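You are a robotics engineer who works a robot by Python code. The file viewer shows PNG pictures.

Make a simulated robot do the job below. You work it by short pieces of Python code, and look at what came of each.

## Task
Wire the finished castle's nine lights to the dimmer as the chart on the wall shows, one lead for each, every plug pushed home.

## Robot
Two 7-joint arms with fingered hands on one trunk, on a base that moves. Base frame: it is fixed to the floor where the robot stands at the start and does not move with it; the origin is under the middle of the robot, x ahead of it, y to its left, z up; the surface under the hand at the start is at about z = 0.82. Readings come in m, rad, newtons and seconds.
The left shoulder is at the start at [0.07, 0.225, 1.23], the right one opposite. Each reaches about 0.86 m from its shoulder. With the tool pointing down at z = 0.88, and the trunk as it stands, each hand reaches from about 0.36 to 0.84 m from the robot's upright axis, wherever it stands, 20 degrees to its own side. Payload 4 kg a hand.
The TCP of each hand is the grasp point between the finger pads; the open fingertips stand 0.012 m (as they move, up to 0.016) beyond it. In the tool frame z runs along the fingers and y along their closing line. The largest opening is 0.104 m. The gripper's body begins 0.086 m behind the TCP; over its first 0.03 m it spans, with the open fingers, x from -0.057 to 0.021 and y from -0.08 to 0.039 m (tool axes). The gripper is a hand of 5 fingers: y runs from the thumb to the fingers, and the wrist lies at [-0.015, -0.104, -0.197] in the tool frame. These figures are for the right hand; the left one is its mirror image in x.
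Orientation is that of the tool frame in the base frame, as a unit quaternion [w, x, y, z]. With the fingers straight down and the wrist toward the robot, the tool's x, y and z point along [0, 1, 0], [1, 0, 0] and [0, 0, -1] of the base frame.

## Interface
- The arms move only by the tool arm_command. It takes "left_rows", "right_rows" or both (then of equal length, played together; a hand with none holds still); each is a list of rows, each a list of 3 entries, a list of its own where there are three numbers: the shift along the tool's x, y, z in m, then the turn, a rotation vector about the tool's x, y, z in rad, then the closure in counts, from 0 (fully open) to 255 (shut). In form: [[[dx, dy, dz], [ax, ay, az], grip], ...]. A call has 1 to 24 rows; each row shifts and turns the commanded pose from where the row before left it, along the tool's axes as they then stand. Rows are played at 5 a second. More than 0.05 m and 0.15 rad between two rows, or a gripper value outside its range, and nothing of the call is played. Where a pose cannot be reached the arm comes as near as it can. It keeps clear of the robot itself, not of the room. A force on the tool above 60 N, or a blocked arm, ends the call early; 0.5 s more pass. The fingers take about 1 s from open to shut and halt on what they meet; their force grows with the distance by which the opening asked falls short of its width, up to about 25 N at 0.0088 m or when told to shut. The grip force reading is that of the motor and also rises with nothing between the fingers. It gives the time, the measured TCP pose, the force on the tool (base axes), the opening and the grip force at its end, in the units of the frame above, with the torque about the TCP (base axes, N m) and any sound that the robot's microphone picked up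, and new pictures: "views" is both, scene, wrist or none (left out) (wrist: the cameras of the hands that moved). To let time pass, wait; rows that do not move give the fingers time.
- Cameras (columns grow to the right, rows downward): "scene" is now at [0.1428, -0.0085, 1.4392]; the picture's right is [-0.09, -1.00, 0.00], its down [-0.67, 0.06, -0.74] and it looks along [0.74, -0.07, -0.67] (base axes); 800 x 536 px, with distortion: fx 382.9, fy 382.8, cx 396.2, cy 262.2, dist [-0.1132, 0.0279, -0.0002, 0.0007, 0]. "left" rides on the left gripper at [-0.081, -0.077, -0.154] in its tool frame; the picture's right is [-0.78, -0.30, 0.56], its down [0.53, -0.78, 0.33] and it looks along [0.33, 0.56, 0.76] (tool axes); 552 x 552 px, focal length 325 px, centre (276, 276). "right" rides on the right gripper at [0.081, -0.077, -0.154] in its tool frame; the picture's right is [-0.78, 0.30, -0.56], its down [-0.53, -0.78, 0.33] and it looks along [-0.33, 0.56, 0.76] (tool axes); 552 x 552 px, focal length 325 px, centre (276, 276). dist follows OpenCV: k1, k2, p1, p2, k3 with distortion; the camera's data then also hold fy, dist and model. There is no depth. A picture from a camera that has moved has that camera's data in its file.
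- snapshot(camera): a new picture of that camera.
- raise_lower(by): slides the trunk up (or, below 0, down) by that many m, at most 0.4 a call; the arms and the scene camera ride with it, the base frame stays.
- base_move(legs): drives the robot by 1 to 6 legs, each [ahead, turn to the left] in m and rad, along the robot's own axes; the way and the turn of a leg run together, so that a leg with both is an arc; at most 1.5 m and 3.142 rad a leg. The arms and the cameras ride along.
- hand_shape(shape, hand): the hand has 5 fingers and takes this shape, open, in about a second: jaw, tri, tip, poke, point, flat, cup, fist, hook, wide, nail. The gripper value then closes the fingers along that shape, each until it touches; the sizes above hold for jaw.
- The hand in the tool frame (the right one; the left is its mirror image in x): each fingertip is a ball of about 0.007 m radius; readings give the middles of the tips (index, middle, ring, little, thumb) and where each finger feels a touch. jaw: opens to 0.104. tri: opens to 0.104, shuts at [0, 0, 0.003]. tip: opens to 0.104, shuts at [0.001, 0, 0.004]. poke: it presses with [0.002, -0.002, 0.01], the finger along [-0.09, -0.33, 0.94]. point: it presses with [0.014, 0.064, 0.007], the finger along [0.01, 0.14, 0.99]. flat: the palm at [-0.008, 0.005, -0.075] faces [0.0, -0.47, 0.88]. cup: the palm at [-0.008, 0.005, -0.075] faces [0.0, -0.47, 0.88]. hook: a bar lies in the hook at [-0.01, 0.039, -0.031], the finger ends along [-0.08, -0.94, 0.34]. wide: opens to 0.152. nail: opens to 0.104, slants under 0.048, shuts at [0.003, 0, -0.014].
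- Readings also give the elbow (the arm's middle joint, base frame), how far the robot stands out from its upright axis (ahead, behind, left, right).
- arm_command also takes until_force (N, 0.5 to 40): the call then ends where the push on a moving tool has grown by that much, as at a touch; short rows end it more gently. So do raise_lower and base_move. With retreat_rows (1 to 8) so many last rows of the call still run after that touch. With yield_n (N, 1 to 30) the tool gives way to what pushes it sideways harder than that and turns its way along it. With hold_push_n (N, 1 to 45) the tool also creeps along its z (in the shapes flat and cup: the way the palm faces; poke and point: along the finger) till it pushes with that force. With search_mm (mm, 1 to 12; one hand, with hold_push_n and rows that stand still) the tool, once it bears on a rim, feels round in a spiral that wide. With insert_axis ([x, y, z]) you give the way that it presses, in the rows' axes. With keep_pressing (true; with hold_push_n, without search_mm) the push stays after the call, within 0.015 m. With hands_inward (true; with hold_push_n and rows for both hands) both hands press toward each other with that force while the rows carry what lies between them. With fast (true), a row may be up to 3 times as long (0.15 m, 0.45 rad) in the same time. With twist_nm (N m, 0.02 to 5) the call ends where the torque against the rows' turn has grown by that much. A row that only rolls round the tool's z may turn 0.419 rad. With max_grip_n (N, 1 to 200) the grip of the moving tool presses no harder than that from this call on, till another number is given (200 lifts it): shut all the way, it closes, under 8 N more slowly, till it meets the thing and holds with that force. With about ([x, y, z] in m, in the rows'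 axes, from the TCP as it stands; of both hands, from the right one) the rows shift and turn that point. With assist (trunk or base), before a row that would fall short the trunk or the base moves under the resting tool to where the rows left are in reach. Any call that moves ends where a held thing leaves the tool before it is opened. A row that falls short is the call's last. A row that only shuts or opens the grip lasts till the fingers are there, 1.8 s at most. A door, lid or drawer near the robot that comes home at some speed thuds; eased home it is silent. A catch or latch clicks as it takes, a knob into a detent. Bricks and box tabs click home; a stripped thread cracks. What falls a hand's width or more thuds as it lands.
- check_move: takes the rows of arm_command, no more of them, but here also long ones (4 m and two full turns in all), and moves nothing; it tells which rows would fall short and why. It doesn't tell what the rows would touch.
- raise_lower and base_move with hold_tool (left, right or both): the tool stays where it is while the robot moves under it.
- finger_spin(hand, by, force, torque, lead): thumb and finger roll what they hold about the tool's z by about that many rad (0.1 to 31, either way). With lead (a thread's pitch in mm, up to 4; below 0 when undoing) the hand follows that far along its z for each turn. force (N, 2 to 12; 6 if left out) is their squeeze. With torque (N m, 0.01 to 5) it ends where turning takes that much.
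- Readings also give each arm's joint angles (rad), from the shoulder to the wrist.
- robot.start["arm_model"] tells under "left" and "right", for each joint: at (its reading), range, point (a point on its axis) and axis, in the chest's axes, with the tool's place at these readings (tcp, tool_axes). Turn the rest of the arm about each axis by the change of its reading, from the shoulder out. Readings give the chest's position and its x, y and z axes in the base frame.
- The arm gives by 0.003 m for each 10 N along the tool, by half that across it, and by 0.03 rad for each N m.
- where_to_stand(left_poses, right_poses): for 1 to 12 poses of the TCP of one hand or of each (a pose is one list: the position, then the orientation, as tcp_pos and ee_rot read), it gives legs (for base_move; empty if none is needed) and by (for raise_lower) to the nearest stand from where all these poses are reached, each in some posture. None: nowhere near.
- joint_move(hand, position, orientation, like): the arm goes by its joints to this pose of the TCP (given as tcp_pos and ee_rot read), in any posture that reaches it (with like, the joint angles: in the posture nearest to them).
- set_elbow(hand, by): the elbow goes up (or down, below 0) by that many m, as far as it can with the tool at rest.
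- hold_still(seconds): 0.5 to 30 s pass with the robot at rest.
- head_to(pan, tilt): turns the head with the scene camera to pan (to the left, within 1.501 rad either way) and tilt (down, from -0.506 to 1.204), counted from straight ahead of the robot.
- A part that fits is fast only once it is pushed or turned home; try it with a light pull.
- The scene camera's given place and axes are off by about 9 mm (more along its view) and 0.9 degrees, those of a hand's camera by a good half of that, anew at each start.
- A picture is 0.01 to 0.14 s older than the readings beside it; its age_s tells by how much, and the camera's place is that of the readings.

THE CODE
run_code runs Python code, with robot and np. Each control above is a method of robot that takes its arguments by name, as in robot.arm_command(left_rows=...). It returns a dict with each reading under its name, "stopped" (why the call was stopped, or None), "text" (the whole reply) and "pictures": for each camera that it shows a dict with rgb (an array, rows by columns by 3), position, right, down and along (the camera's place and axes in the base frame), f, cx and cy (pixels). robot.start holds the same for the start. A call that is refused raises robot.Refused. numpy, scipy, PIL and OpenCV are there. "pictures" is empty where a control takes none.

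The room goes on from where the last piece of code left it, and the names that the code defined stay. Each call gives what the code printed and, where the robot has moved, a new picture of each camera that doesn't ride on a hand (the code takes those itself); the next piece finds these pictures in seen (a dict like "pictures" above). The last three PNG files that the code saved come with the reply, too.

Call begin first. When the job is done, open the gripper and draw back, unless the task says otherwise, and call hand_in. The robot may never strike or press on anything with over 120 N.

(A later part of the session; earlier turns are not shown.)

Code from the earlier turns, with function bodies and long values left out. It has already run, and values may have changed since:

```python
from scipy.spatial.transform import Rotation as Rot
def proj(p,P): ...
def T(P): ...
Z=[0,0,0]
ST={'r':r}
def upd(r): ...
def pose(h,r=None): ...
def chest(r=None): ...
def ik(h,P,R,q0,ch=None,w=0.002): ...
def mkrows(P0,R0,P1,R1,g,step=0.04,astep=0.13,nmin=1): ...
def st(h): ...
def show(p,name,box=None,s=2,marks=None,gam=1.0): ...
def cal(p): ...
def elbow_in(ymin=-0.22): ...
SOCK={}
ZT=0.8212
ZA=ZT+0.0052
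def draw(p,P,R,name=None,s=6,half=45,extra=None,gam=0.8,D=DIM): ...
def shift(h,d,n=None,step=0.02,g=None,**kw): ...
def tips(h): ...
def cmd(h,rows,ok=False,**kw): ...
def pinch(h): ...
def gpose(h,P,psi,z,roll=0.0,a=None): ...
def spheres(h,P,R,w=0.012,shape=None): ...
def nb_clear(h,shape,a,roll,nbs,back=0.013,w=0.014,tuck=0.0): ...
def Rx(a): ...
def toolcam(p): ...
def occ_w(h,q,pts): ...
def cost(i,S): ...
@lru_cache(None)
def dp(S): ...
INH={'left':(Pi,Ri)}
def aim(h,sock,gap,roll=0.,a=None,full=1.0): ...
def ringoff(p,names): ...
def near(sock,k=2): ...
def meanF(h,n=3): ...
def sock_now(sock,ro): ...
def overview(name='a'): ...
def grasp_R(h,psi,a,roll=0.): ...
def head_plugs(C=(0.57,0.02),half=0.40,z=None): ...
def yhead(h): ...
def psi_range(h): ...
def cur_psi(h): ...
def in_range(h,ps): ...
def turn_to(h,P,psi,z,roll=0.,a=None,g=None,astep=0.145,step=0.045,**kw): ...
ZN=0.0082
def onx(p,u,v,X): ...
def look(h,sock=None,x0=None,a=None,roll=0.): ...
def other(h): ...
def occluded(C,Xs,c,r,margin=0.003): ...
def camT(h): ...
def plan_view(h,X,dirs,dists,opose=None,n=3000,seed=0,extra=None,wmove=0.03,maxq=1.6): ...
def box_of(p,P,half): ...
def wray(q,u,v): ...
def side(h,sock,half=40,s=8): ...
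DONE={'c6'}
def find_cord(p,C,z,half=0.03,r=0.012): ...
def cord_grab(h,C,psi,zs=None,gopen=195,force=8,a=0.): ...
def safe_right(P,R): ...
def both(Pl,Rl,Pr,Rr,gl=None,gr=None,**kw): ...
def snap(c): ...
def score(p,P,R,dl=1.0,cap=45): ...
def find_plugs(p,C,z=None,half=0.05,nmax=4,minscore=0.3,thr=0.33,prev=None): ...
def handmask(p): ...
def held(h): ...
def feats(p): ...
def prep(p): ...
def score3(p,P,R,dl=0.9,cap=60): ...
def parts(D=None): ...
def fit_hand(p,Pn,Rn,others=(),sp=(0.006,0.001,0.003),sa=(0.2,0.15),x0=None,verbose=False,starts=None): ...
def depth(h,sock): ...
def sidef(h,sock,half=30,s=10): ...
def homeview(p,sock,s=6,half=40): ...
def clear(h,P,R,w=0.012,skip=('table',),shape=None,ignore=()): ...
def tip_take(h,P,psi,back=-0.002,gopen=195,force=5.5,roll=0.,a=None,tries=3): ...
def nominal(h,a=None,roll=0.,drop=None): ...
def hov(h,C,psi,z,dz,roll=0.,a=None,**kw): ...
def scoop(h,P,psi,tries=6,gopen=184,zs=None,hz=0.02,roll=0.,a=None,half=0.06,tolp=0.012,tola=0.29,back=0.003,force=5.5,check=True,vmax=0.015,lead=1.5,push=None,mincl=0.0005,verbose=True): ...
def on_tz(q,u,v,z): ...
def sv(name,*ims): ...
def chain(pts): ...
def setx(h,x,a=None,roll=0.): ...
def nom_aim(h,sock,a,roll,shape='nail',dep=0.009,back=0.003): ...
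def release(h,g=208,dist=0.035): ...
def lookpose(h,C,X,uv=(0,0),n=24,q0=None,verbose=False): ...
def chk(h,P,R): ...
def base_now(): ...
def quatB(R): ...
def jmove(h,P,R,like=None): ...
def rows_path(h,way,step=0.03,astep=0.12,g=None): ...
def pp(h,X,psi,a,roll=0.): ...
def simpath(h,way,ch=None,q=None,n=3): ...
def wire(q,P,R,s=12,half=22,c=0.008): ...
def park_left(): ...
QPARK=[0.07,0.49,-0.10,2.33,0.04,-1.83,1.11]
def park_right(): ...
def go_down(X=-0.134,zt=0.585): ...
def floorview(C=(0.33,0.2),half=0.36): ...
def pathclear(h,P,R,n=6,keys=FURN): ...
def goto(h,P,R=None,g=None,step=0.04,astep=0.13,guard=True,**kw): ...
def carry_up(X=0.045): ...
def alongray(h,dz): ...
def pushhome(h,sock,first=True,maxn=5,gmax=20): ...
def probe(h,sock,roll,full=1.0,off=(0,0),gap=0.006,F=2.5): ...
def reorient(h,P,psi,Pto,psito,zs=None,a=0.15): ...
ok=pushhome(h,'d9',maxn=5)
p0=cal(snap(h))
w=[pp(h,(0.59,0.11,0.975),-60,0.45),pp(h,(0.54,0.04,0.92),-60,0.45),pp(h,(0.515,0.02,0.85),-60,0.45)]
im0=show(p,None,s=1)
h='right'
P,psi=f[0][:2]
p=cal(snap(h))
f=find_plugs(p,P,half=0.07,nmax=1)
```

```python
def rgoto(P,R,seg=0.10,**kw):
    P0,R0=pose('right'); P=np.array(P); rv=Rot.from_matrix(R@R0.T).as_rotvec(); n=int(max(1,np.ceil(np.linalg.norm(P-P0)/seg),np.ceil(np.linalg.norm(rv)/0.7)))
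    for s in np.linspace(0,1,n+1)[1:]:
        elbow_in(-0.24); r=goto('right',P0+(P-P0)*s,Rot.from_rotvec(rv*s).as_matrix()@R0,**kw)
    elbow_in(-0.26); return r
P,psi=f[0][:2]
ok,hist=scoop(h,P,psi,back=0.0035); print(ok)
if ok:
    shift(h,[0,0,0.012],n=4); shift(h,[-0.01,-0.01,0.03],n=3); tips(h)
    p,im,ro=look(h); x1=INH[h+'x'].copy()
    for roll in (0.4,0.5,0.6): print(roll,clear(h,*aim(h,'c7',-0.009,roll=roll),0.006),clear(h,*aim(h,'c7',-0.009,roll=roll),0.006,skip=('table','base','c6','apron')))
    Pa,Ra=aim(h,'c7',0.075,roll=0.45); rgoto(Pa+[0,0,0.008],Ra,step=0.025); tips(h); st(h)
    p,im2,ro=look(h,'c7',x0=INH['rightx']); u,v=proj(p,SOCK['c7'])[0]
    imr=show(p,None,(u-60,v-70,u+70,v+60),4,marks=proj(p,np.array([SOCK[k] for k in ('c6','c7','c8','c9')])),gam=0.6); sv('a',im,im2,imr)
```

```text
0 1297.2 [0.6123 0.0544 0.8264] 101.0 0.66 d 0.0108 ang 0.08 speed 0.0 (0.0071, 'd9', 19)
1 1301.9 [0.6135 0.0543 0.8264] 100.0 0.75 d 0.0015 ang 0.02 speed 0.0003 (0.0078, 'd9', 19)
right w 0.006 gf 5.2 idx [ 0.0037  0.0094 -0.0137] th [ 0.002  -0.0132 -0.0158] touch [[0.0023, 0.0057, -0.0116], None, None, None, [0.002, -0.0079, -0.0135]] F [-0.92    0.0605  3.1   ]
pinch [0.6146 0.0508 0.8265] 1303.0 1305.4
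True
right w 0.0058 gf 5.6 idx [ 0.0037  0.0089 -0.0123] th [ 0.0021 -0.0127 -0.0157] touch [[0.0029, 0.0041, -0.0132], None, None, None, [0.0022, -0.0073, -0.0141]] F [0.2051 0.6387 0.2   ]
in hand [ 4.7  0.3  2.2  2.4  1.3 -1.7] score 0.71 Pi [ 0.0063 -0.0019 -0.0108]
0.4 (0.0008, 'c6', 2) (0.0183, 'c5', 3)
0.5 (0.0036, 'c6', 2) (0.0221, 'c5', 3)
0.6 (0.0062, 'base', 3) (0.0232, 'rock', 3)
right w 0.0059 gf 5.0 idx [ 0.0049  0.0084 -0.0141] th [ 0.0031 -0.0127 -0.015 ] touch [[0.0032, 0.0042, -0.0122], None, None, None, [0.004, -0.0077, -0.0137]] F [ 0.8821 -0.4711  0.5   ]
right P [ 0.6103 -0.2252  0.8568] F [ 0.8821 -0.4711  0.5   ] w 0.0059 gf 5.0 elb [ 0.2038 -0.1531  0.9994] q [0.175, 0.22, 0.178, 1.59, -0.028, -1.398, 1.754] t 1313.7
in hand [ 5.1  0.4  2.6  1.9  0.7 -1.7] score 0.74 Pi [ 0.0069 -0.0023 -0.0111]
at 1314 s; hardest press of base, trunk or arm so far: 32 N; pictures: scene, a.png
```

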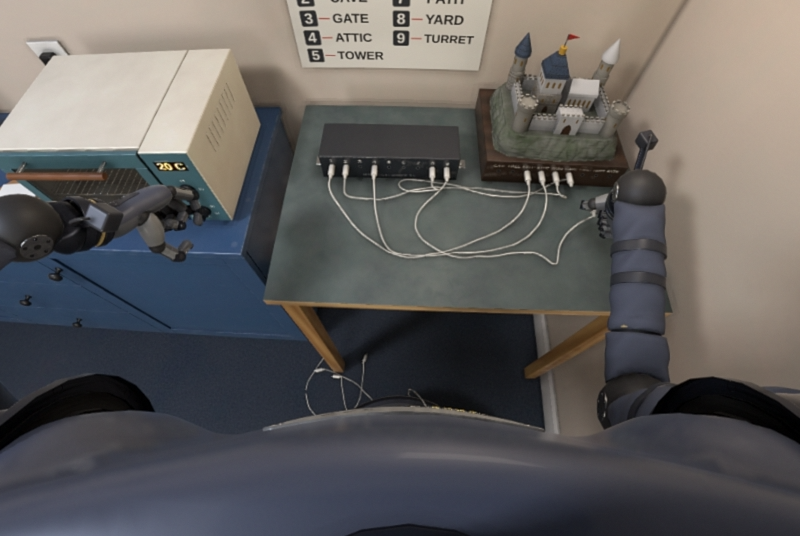

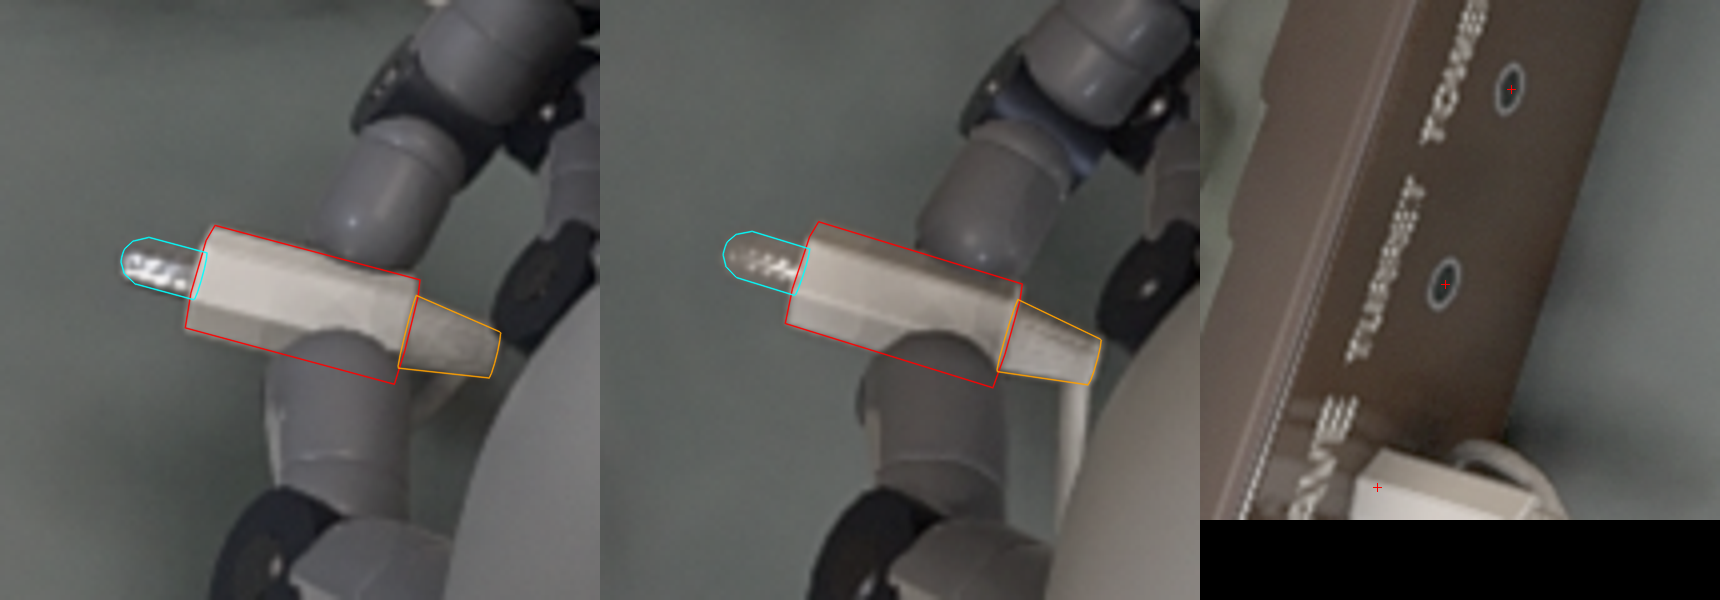

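```python
x2=INH[h+'x']; xm=0.3*x1+0.7*x2; setx(h,xm)
d=probe(h,'c7',0.55); st(h)
if d[0]>1.2:
    ok=pushhome(h,'c7',maxn=5); print(ok)
    p=cal(snap(h)); q=toolcam(p); im=draw(q,*INH[h],s=6,half=45); sv('b',im,homeview(p,'c7',half=45))
```

```text
aimed [-6.6  0.5  1. ]
probe True [ 3.  -1.8  1.7] [-0.3 -1.4 -0.4] 0.0053
right P [ 0.6859 -0.226   0.8508] F [-0.296 -1.361 -0.4  ] w 0.0053 gf 5.9 elb [ 0.2812 -0.1547  1.0321] q [0.426, 0.23, 0.183, 1.227, 0.045, -1.299, 1.695] t 1322.5
0 False None [-7.8 -1.5 -1.1] [ 6.7 -1.8 -0.1] 0.0046
1 False None [-8.1  0.2  0.4] [11.2 -0.4  1.3] 0.0046
2 False snap [-13.2   0.6  -0.7] [12.6 -0.4  0.5] 0.0046
True
at 1328 s; hardest press of base, trunk or arm so far: 32 N; pictures: scene, a.png, b.png
```

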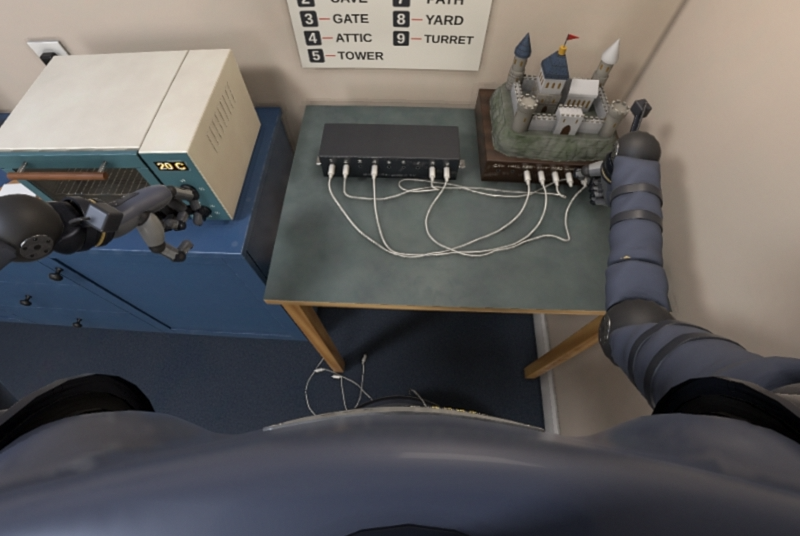

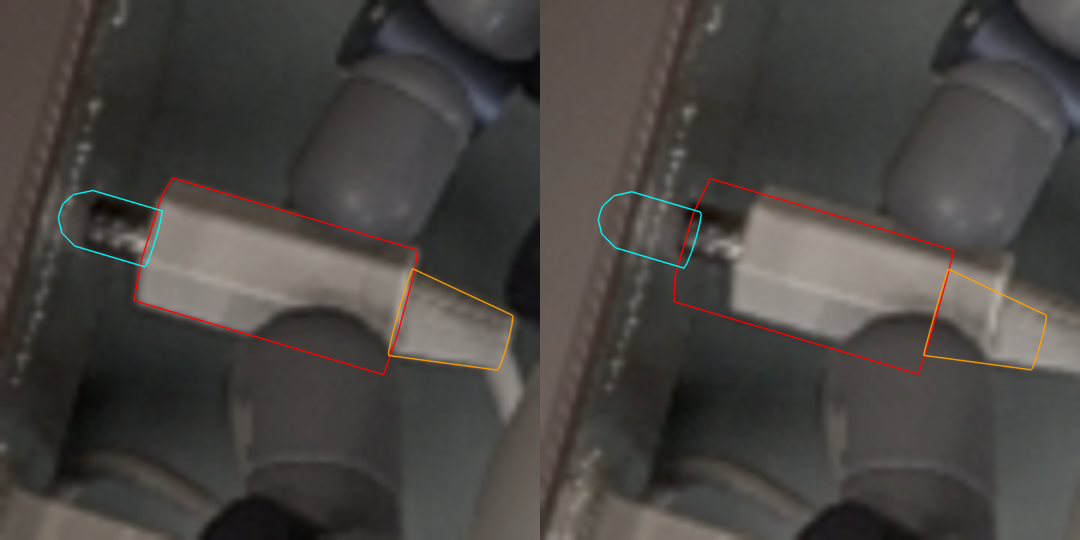

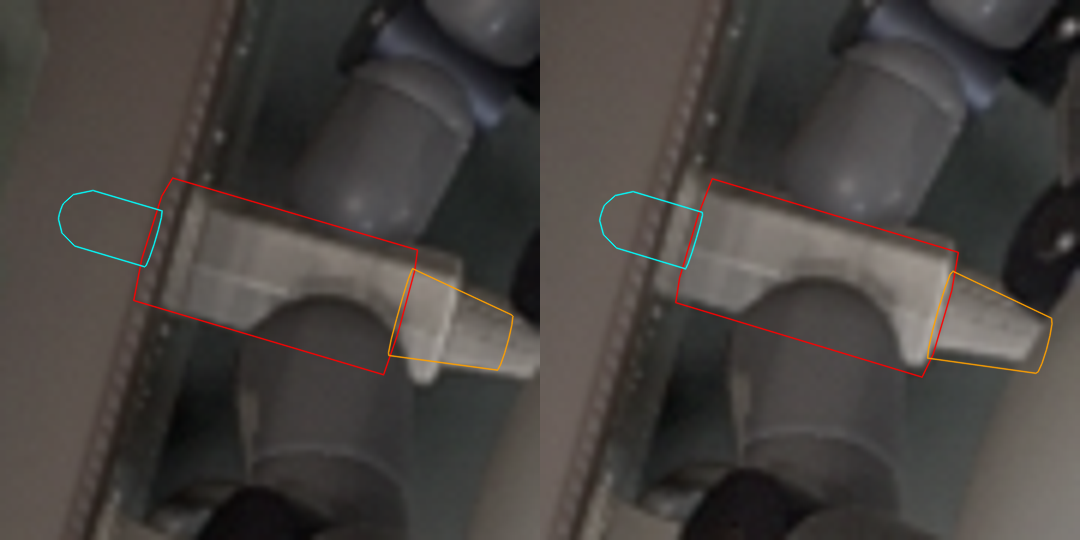

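```python
release(h); DONE.add('c7'); sv('b',homeview(cal(snap(h)),'c7'))
def park_right():
    b=base_now(); z=chest()[0][2]-0.285
    shift('right',[-0.04,0,0.03],n=2)
    rgoto(*gpose('right',(b[0]+0.50,-0.16),0.5,max(z-0.02,0.94),0,0.3),seg=0.15,g=184,step=0.045,astep=0.145)
    Pg,Rg=gpose('right',(b[0]+0.454,b[1]-0.287),0.8,z,0,0.2); jmove('right',Pg,Rg,QPARK); st('right')
park_right(); upd(robot.head_to(pan=0.,tilt=1.2)); go_down()
pl=cal(snap('left')); sv('a',floorview())
```

```text
right w 0.0198 gf 0.1 idx [ 0.0033  0.0168 -0.0136] th [ 0.0024 -0.018  -0.0156] touch None F [ 0.4942  0.0762 -0.6   ]
right P [ 0.4996 -0.1421  1.0156] F [0.9426 0.4489 0.3   ] w 0.0278 gf 0.1 elb [ 0.1698 -0.2408  1.0284] q [0.061, 0.522, -0.101, 2.342, 0.079, -1.826, 1.143] t 1340.1
None [-0.1379  0.134   0.038 ]
left P [0.2475 0.4628 0.2766] F [ 0.0988  0.0152 -0.1   ] w 0.0285 gf 0.0 elb [-0.0903  0.6925  0.5895] q [1.086, 1.648, -1.595, 2.213, 1.164, -0.428, 0.707] t 1353.0
right P [ 0.3198 -0.1528  0.2877] F [ 0.1293 -0.1824 -0.7   ] w 0.0278 gf 0.1 elb [-0.013  -0.2469  0.3011] q [0.059, 0.52, -0.101, 2.337, 0.077, -1.819, 1.143] t 1353.0
at 1353 s; hardest press of base, trunk or arm so far: 32 N; pictures: scene, b.png, a.png
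```

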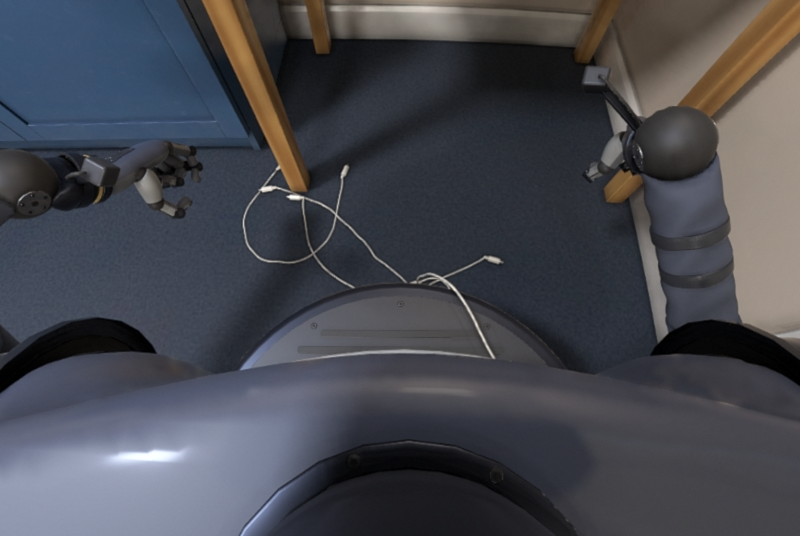

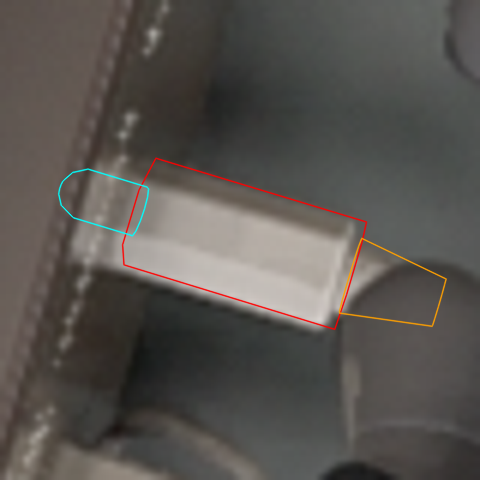

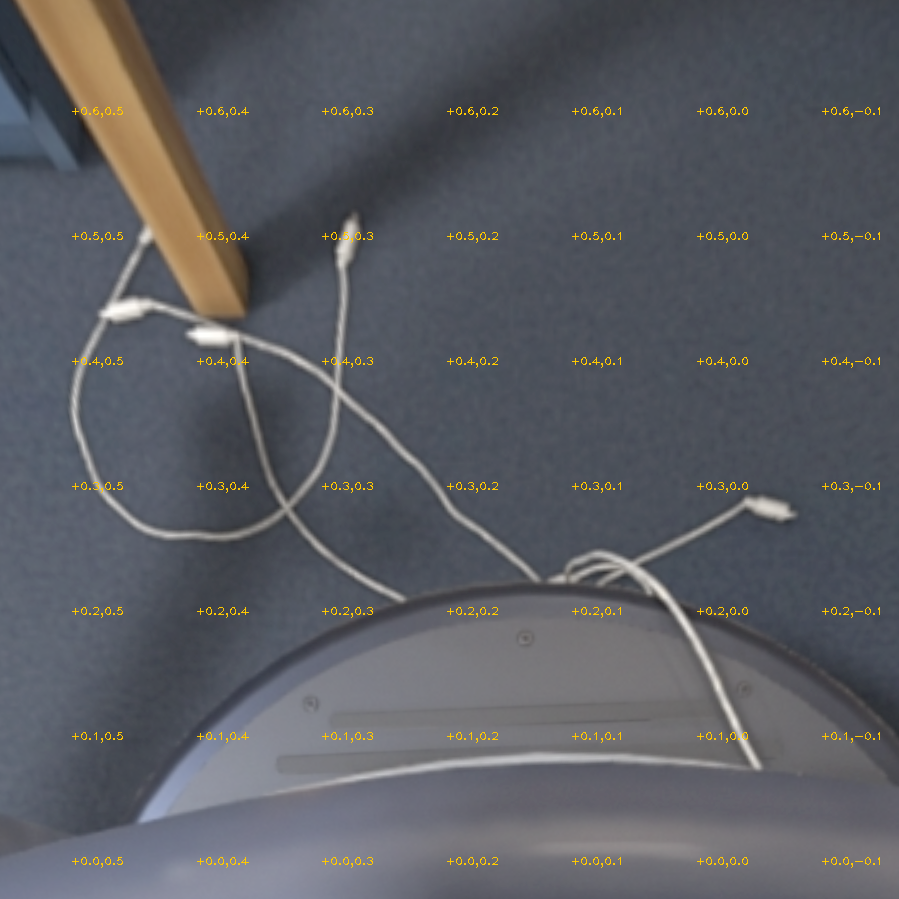

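```python
h='left'
c=find_cord(pl,(0.32,0.365),0.0015,half=0.03); print(c)
hov(h,c[0],np.radians(-15),0.0082,0.035,a=0.35,g=195); st(h)
p=cal(snap(h)); c=find_cord(p,c[0],0.0015,half=0.03); print(c); im0=show(p,None,s=1,marks=proj(p,c[0]))
print(clear(h,*gpose(h,c[0],np.radians(-10),0.008,0,0.35),0.03,skip=()))
if c and c[2]<0.007:
    cord_grab(h,c[0],np.radians(-10),zs=0.0,gopen=195,a=0.35)
    shift(h,[-0.03,0.0,0.04],step=0.012); shift(h,[-0.04,0.0,0.12],step=0.025); tips(h); st(h)
p=cal(snap(h)); sv('a',im0,show(p,None,s=1))
```

```text
(array([0.322 , 0.3615, 0.0015]), np.float64(-2.854551089787234), np.float64(0.005271924883961085))
left P [0.3248 0.3426 0.0263] F [-0.2965 -0.0457 -0.3   ] w 0.0243 gf 0.0 elb [0.0938 0.5092 0.3438] q [0.616, 0.511, -1.513, 1.538, 0.073, -1.545, 2.714] t 1359.7
(array([0.3219, 0.3613, 0.0015]), np.float64(-2.8730900510959727), np.float64(0.003126804386755789))
(0.0886, 'legL', 15)
left w 0.0 gf 8.2 idx [-0.0057  0.0029 -0.0144] th [-0.0029 -0.0083 -0.0151] touch None F [ 0.5477 -0.9274  0.8   ]
[0.3236 0.3624 0.0086]
left w 0.0 gf 7.6 idx [-0.004   0.0028 -0.0139] th [-0.0029 -0.0083 -0.0151] touch None F [0.2813 0.1446 0.4   ]
left P [0.2558 0.3628 0.1542] F [0.2813 0.1446 0.4   ] w 0.0 gf 7.6 elb [0.0543 0.5649 0.3582] q [0.517, 0.7, -1.316, 2.101, 0.065, -1.969, 2.66] t 1365.9
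at 1366 s; hardest press of base, trunk or arm so far: 32 N; pictures: scene, a.png
```

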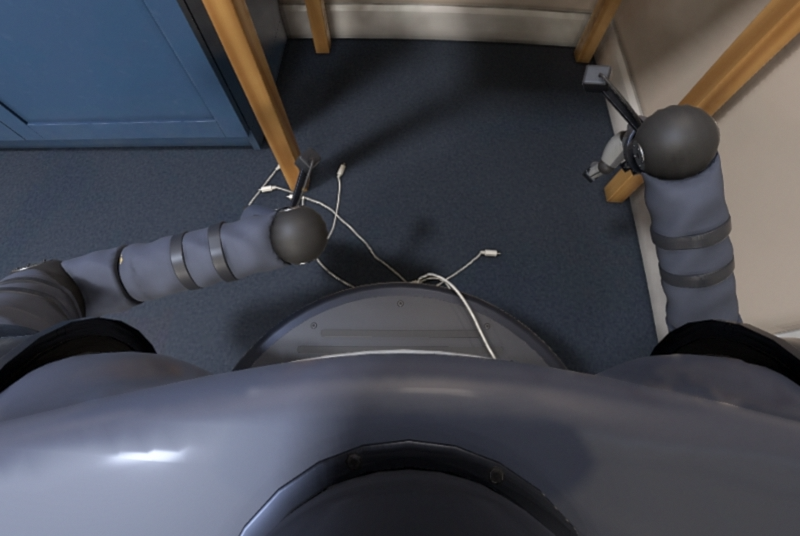

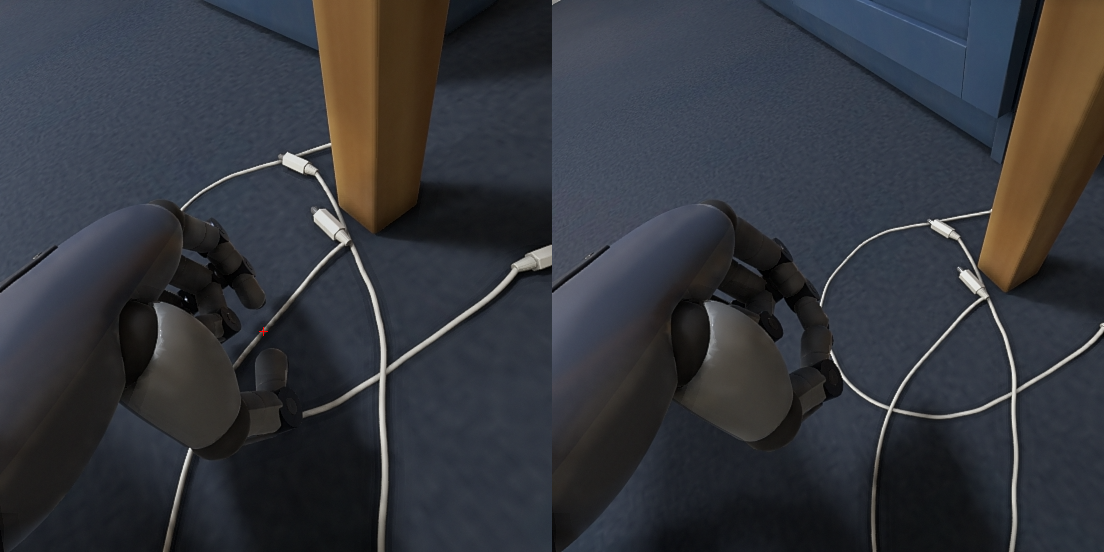

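```python
def cord_grab(h,C,psi,zs=None,gopen=195,force=8,a=0.):
    zs=ZT if zs is None else zs
    Pg,Rg=gpose(h,C,psi,zs+ZN,0.,a); P0,R0=pose(h); Pm=Pg+[0,0,0.01]
    cmd(h,mkrows(P0,R0,Pm,Rg,gopen,0.03,0.145)+mkrows(Pm,Rg,Pg,Rg,gopen,0.01))
    cmd(h,[[Z,Z,gopen]]*4+[[Z,Z,255]]*2,hold_push_n=4,max_grip_n=force); tips(h); print(pinch(h))
hov(h,c[0],np.radians(-5),0.0082,0.03,a=0.25,g=195)
p=cal(snap(h)); c=find_cord(p,c[0],0.0015,half=0.03); print(c); im0=show(p,None,s=1,marks=proj(p,c[0]))
cord_grab(h,c[0],np.radians(-5),zs=0.0,gopen=195,a=0.25)
shift(h,[-0.03,0.0,0.04],step=0.012); tips(h)
p=cal(snap(h)); sv('a',im0,show(p,None,s=1))
```

```text
(array([0.322 , 0.363 , 0.0015]), np.float64(-2.892681633773879), np.float64(0.0025241548925374435))
left w 0.0124 gf 0.0 idx [-0.0026  0.0123 -0.0123] th [-0.002  -0.0142 -0.0155] touch [[0.0011, 0.0143, -0.0067], None, None, None, [0.0012, -0.0158, -0.0076]] F [-0.7228  1.4063  4.9   ]
[0.3202 0.3625 0.0074]
left w 0.0 gf 8.1 idx [-0.0039  0.0032 -0.0145] th [-0.003  -0.0068 -0.0149] touch None F [0.4332 0.4715 0.    ]
at 1375 s; hardest press of base, trunk or arm so far: 32 N; pictures: scene, a.png
```

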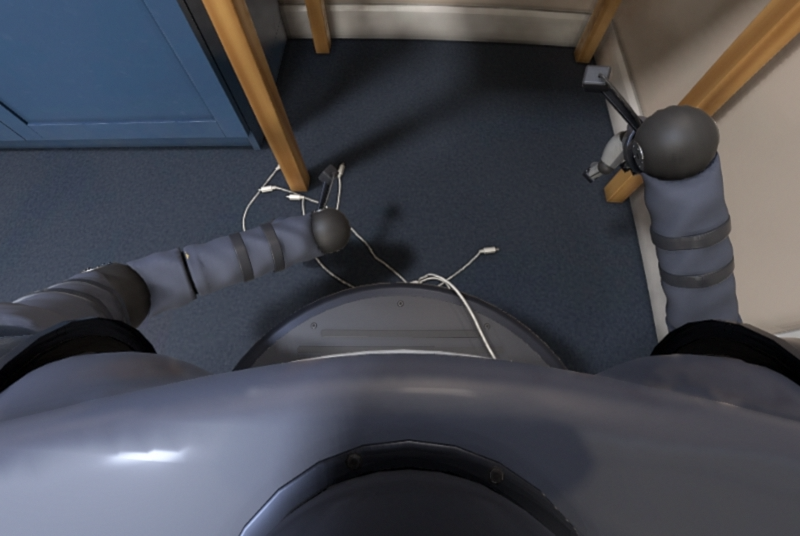

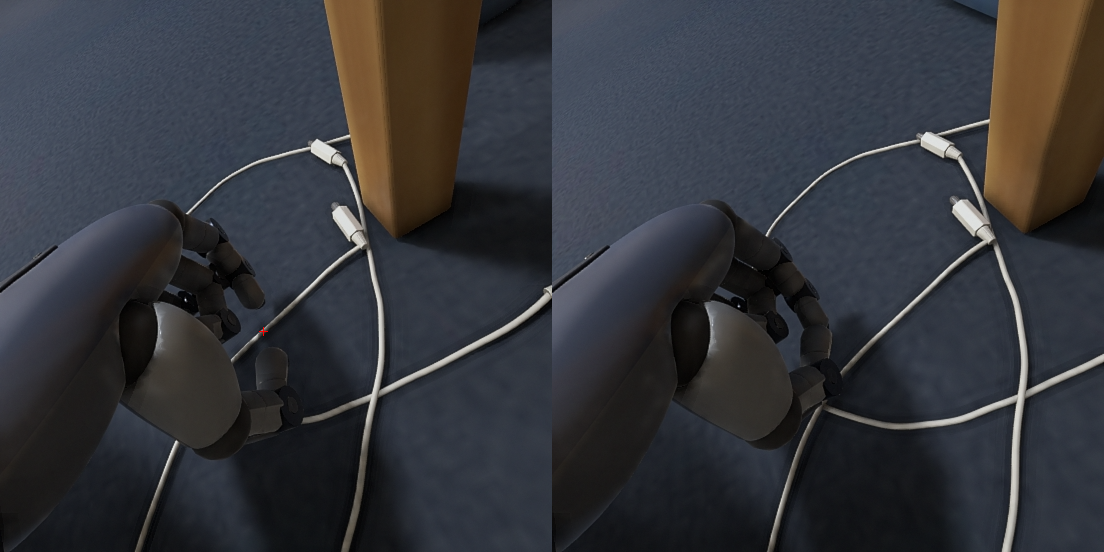

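```python
def cord_grab(h,C,psi,zs=None,gopen=205,force=8,a=0.):
    zs=ZT if zs is None else zs
    Pg,Rg=gpose(h,C,psi,zs+ZN,0.,a); P0,R0=pose(h); Pm=Pg+[0,0,0.01]
    cmd(h,mkrows(P0,R0,Pm,Rg,gopen,0.03,0.145)+mkrows(Pm,Rg,Pg+[0,0,0.0005],Rg,gopen,0.01))
    cmd(h,[[Z,Z,gopen]]*4,hold_push_n=2.5,max_grip_n=force); print(pinch(h),T(ST['r'][h+'_wrist_force']))
    for k in range(3):
        cmd(h,[[Z,Z,255]]*2,hold_push_n=2.5,max_grip_n=force); tips(h); print(pinch(h))
        if ST['r'][h+'_grip_width']<0.002: break
hov(h,c[0],np.radians(-5),0.0082,0.03,a=0.25,g=205)
p=cal(snap(h)); c=find_cord(p,c[0],0.0015,half=0.03); print(c); im0=show(p,None,s=1,marks=proj(p,c[0]))
cord_grab(h,c[0],np.radians(-5),zs=0.0,a=0.25)
shift(h,[0,0.0,0.006],n=2);shift(h,[-0.03,0.0,0.03],step=0.012); tips(h)
p=cal(snap(h)); sv('a',im0,show(p,None,s=1))
```

```text
(array([0.3218, 0.3634, 0.0015]), np.float64(-2.875726902316544), np.float64(0.0024781630406386784))
[0.3219 0.3647 0.0085] [-0.441   0.2355  3.6   ]
left w 0.0054 gf 0.0 idx [-0.0035  0.0069 -0.0126] th [-0.0025 -0.0116 -0.0147] touch [[0.0006, 0.0096, -0.007], None, None, None, [0.0007, -0.0089, -0.0068]] F [0.0988 0.0152 2.6   ]
[0.3221 0.3649 0.0085]
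left w 0.0 gf 8.4 idx [-0.0046  0.0027 -0.0132] th [-0.0031 -0.0086 -0.0151] touch [[0.0009, 0.0064, -0.0091], None, None, None, [0.0016, -0.0034, -0.0071]] F [0.8059 0.0231 2.6   ]
[0.3223 0.3644 0.0086]
left w 0.0 gf 3.9 idx [-0.0056  0.0031 -0.0125] th [-0.0031 -0.0086 -0.0151] touch None F [-0.0988 -0.0152  0.4   ]
at 1385 s; hardest press of base, trunk or arm so far: 32 N; pictures: scene, a.png
```

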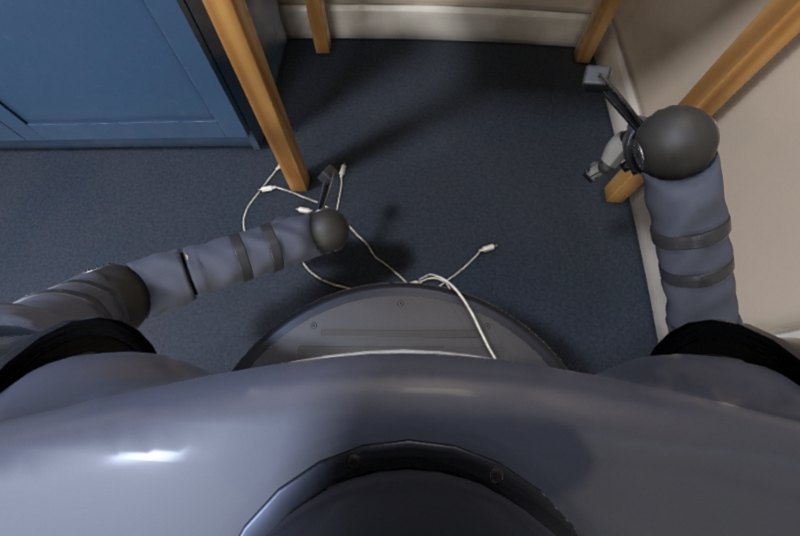

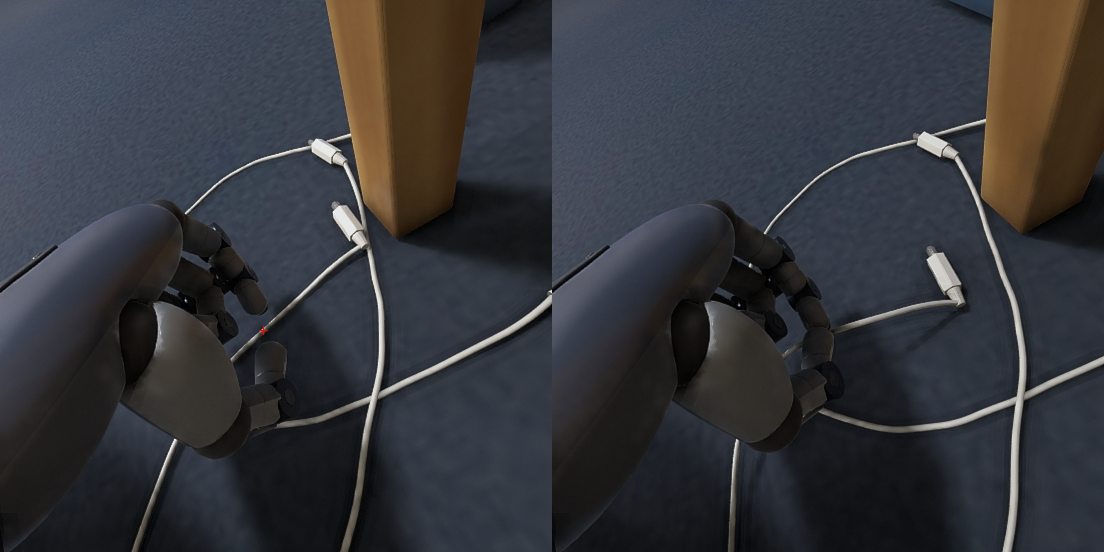

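```python
shift(h,[-0.02,0,0.10],step=0.02)
turn_to(h,(0.27,0.30),np.radians(-85),0.28,a=0.45,step=0.025,astep=0.1); ps0=snap('scene')
r=upd(robot.raise_lower(by=0.36)); print(r['stopped'],r.get('heard')); tips(h)
ps=snap('scene'); pl=cal(snap(h)); sv('a',show(ps0,None,(230,130,530,380),1.8,gam=0.7),show(ps,None,(230,150,530,380),2,gam=0.7),show(pl,None,s=0.9,gam=0.7))
```

```text
None None
left w 0.0 gf 4.1 idx [-0.0056  0.0031 -0.0125] th [-0.0031 -0.0086 -0.0151] touch None F [ 0.1972  1.3458 -0.8   ]
at 1399 s; hardest press of base, trunk or arm so far: 32 N; pictures: scene, a.png
```

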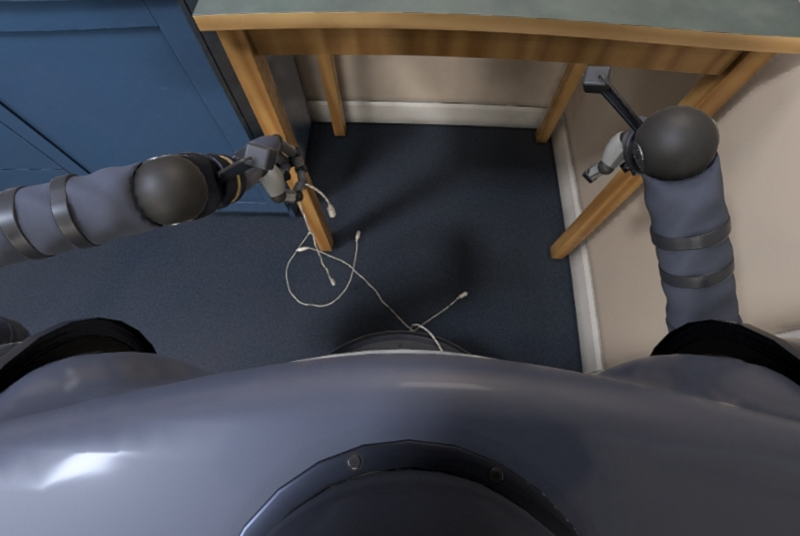

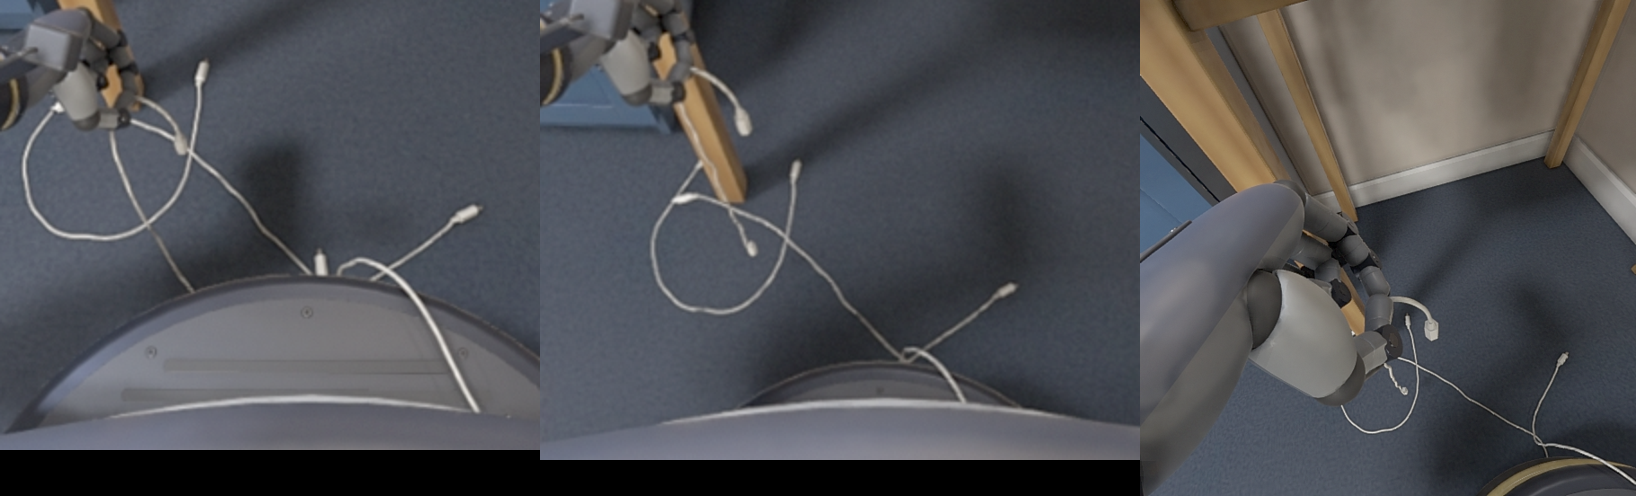

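```python
def carry_cord(z=1.41):
    r=upd(robot.raise_lower(by=float(1.315-chest()[0][2]))); print(r['stopped'],r.get('heard'))
    b=base_now(); cmd('left',rows_path('left',[pp('left',(b[0]+0.45,0.22,1.2),-80,0.65),pp('left',(b[0]+0.475,0.12,z),-75,0.9)],0.03,0.1)); upd(robot.head_to(pan=0.,tilt=1.0)); upd(robot.hold_still(seconds=0.8))
    return snap('scene')
ps=carry_cord(); print(pinch(h))
marks=proj(ps,np.array([[pinch(h)[0],pinch(h)[1]+0.015,z] for z in (0.8,0.85,0.9,0.95)])); print(marks)
sv('a',show(ps,None,(330,150,530,400),3,marks=marks))
```

```text
None None
[0.3387 0.118  1.4096]
[[406.051  304.5757]
 [406.6166 292.9919]
 [407.2495 279.9809]
 [407.9618 265.2742]]
at 1414 s; hardest press of base, trunk or arm so far: 32 N; pictures: scene, a.png
```

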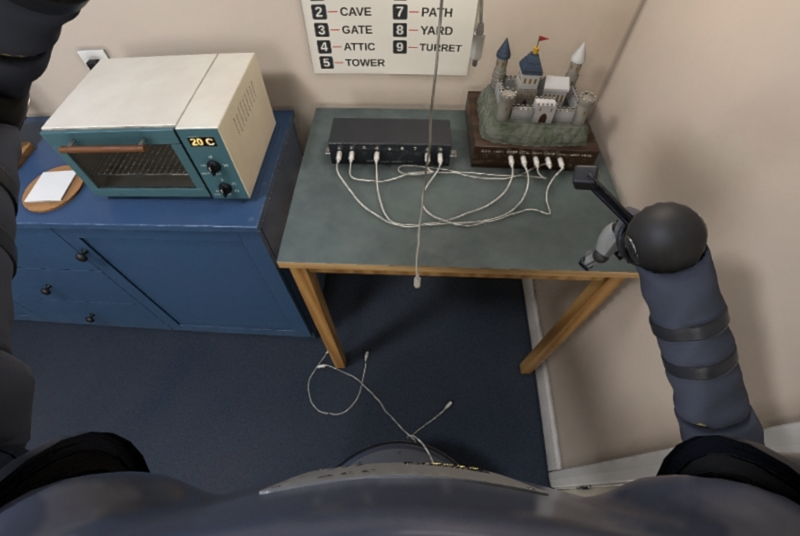

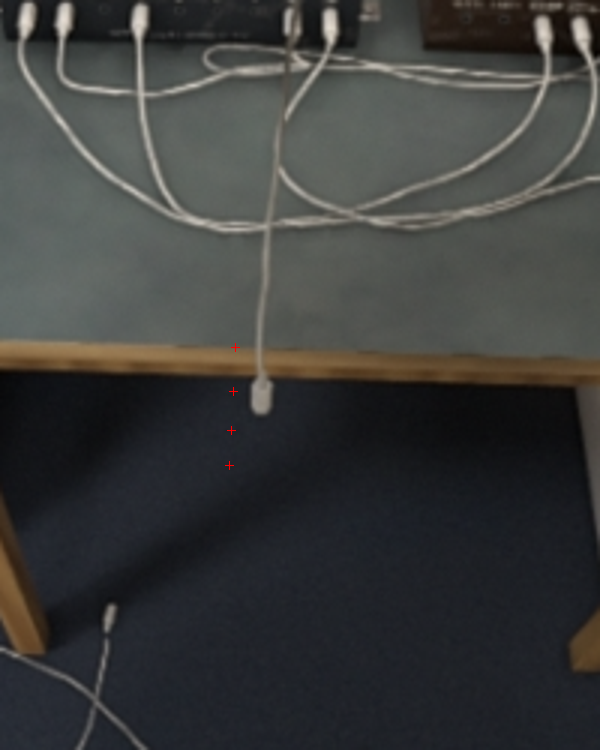

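```python
def lay_long(L,spot=(0.605,0.025),end=(0.48,0.36,1.06)):
    h='left'; zt=ZT+L
    b=base_now(); r=upd(robot.base_move(legs=[[float(0.05-b[0]),0]])); print(r['stopped'],r.get('heard'),base_now())
    cmd(h,rows_path(h,[pp(h,(spot[0],spot[1],zt+0.04),-75,0.9)],0.015,0.1)); upd(robot.head_to(pan=0.,tilt=1.1)); upd(robot.hold_still(seconds=1.5)); ps0=snap('scene')
    cmd(h,rows_path(h,[pp(h,(spot[0],spot[1],zt+0.0),-75,0.9),pp(h,(0.48,spot[1]+0.01,zt-0.09),-75,0.85)],0.013,0.1)); ps1=snap('scene')
    cmd(h,rows_path(h,[pp(h,(0.47,0.15,zt-0.21),-80,0.65),pp(h,end,-90,0.45)],0.022,0.1)); st(h)
    f,ps=head_plugs(); print([(x[0].round(3),np.degrees(x[1]).round(),x[2]) for x in f]); sv('a',*[show(q,None,(300,140,560,310),2) for q in (ps0,ps1,ps)]); return f
f=lay_long(0.54)
```

```text
None None [0.0481 0.1431 0.037 ]
left P [0.4773 0.3544 1.046 ] F [0.2734 0.8516 0.1   ] w 0.0 gf 3.5 elb [0.1838 0.6927 1.2855] q [1.236, 1.363, -1.587, 2.334, 0.806, -0.716, 1.379] t 1432.7
[(array([0.672, 0.129, 0.826]), np.float64(92.0), np.float64(198.0)), (array([ 0.631, -0.254,  0.826]), np.float64(132.0), np.float64(153.0)), (array([ 0.603, -0.012,  0.826]), np.float64(-90.0), np.float64(353.25)), (array([0.563, 0.374, 0.826]), np.float64(29.0), np.float64(216.0))]
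at 1433 s; hardest press of base, trunk or arm so far: 32 N; pictures: scene, a.png
```

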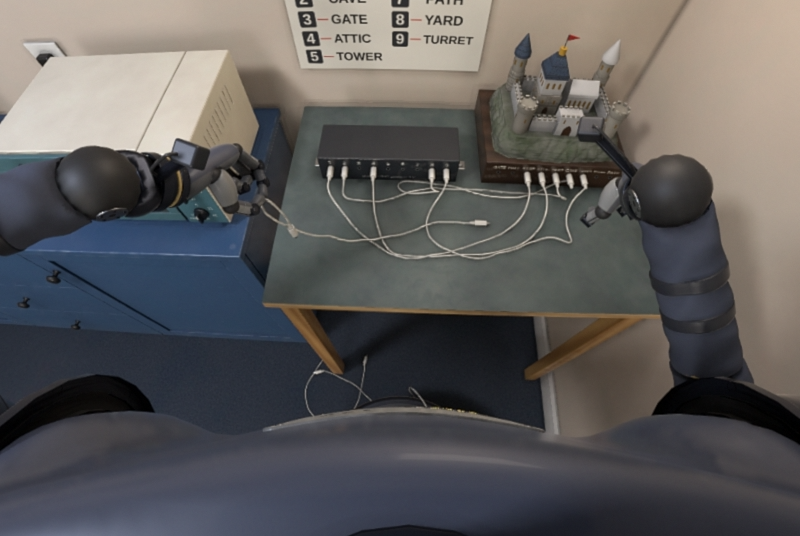

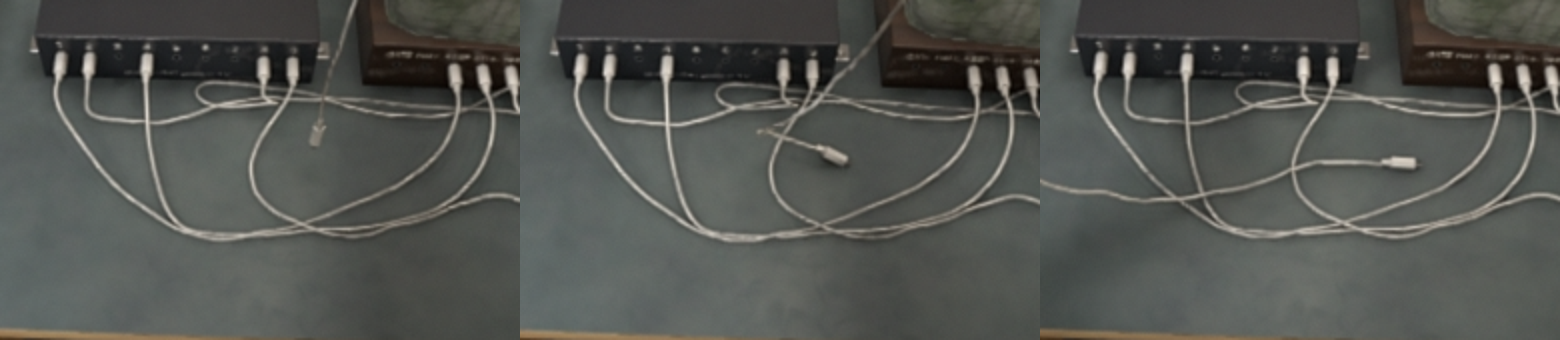

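```python
shift('left',[0.02,-0.01,-0.04],n=3)
h='right'; P=np.array([0.60,-0.005,ZA])
ok=reorient(h,P,np.radians(-90),(0.605,0.015),np.radians(5)); print(ok); st(h)
p=cal(snap(h)); f=find_plugs(p,(0.60,0.02),half=0.07,nmax=1); print([(x[0],np.degrees(x[1]),x[2]) for x in f]); sv('a',show(p,None,s=1.2))
```

```text
0 1439.1 [0.586  0.0077 0.8264] 262.0 0.74 d 0.0105 ang 0.13 speed 0.0 (0.0218, 'apron', 0)
1 1440.1 [0.5842 0.0075 0.8264] 262.0 0.73 d 0.0011 ang 0.01 speed 0.0018 (0.0218, 'apron', 0)
right w 0.0051 gf 5.3 idx [ 0.004   0.0087 -0.0137] th [ 0.0036 -0.0132 -0.0149] touch [[0.0037, 0.0026, -0.0111], None, None, None, [0.0026, -0.0078, -0.0128]] F [ 0.3196 -0.7602  3.2   ]
pinch [0.5861 0.0068 0.8292] 1441.2 1443.3
right w 0.0044 gf 5.8 idx [ 0.004   0.0087 -0.0137] th [ 0.0016 -0.013  -0.0148] touch [[0.002, 0.0028, -0.0109], None, None, None, [0.0025, -0.0081, -0.013]] F [ 0.0684  0.2129 -0.8   ]
True
right P [0.6035 0.0155 0.8452] F [-0.1519 -0.327  -0.3   ] w 0.0271 gf 0.1 elb [ 0.3678 -0.1779  1.1116] q [0.815, 0.379, -0.869, 0.89, 1.491, -1.368, -1.367] t 1451.6
[(array([0.6073, 0.0132, 0.8264]), np.float64(-6.089714073856364), np.float64(0.5639791692206171))]
at 1452 s; hardest press of base, trunk or arm so far: 32 N; pictures: scene, a.png
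```

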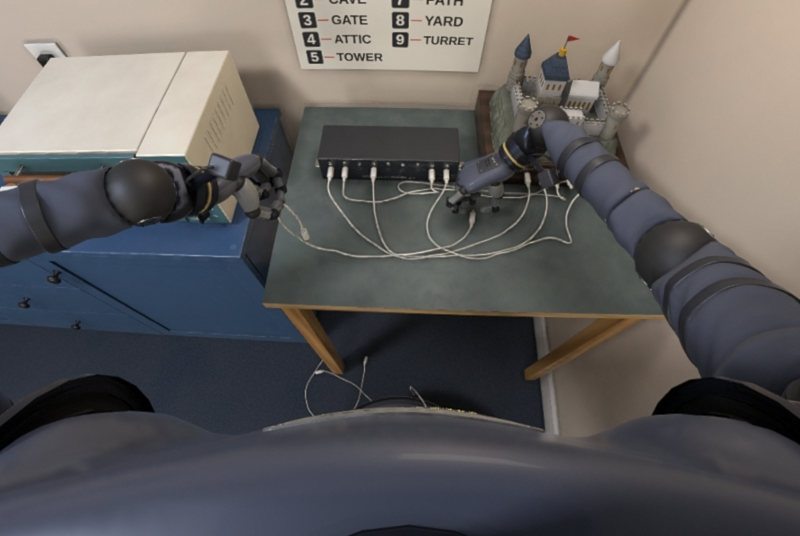

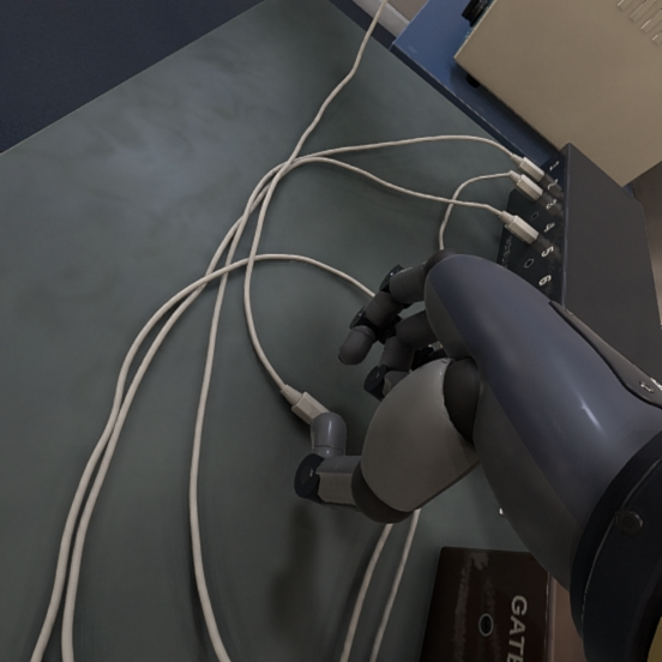

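```python
P,psi=f[0][:2]
hov(h,P,psi,ZT+0.008,0.025,g=184)
ok,hist=scoop(h,P,psi,back=0.0035); print(ok); st(h)
if ok:
    shift(h,[0,0.005,0.012],n=4); shift(h,[0,0.01,0.025],n=3); tips(h)
    p,im,ro=look(h); x1=INH[h+'x'].copy(); sv('a',im,show(p,None,s=1))
    cp,cR=chest()
    for dx,dz in ((0,0),(0,-0.06),(0.04,0),(0.04,-0.06)):
      for roll in (0.5,): 
        q,e=ik(h,*aim(h,'d5',-0.012,roll=roll),np.array(ST['r']['right_joint angles']),(cp+[dx,0,dz],cR)); print(dx,dz,roll,clear(h,*aim(h,'d5',-0.009,roll=roll),0.006),q.round(2),round(e,4))
```

```text
0 1463.0 [0.6077 0.0114 0.8264] -11.0 0.73 d 0.0036 ang 0.08 speed 0.0 (0.0219, 'apron', 0)
1 1464.1 [0.6074 0.0119 0.8264] -11.0 0.73 d 0.0009 ang 0.0 speed 0.0005 (0.0219, 'apron', 0)
right w 0.0048 gf 5.7 idx [ 0.0032  0.0078 -0.0134] th [ 0.0034 -0.0127 -0.0144] touch [[0.0011, 0.0024, -0.0094], None, None, None, [0.0016, -0.0076, -0.0103]] F [0.6461 0.4032 4.2   ]
pinch [0.6051 0.0125 0.8308] 1465.2 1468.1
True
right P [0.6081 0.0115 0.8166] F [0.6461 0.4032 4.2   ] w 0.0048 gf 5.7 elb [ 0.287  -0.0526  1.0244] q [0.452, -0.033, -0.651, 1.14, -0.463, -1.765, 2.473] t 1468.1
right w 0.0041 gf 5.4 idx [ 0.0032  0.0078 -0.0134] th [ 0.0034 -0.0127 -0.0144] touch [[0.0003, 0.003, -0.0089], None, None, None, [0.0003, -0.0079, -0.0107]] F [1.1555 0.3805 0.2   ]
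in hand [ 2.5  0.5 -0.3 -1.3  0.5  2.8] score 0.7 Pi [ 0.0033 -0.0027 -0.0093]
0 0 0.5 (0.0038, 'dimmer', 3) [ 0.78 -0.29 -0.5   0.69 -0.13 -1.38  2.39] 0.0001
0 -0.06 0.5 (0.0038, 'dimmer', 3) [ 0.77 -0.27 -0.5   0.9  -0.12 -1.58  2.35] 0.0
0.04 0 0.5 (0.0038, 'dimmer', 3) [ 0.62 -0.25 -0.56  0.97 -0.15 -1.51  2.4 ] 0.0
0.04 -0.06 0.5 (0.0038, 'dimmer', 3) [ 0.64 -0.24 -0.54  1.13 -0.15 -1.69  2.36] 0.0
at 1470 s; hardest press of base, trunk or arm so far: 32 N; pictures: scene, a.png
```

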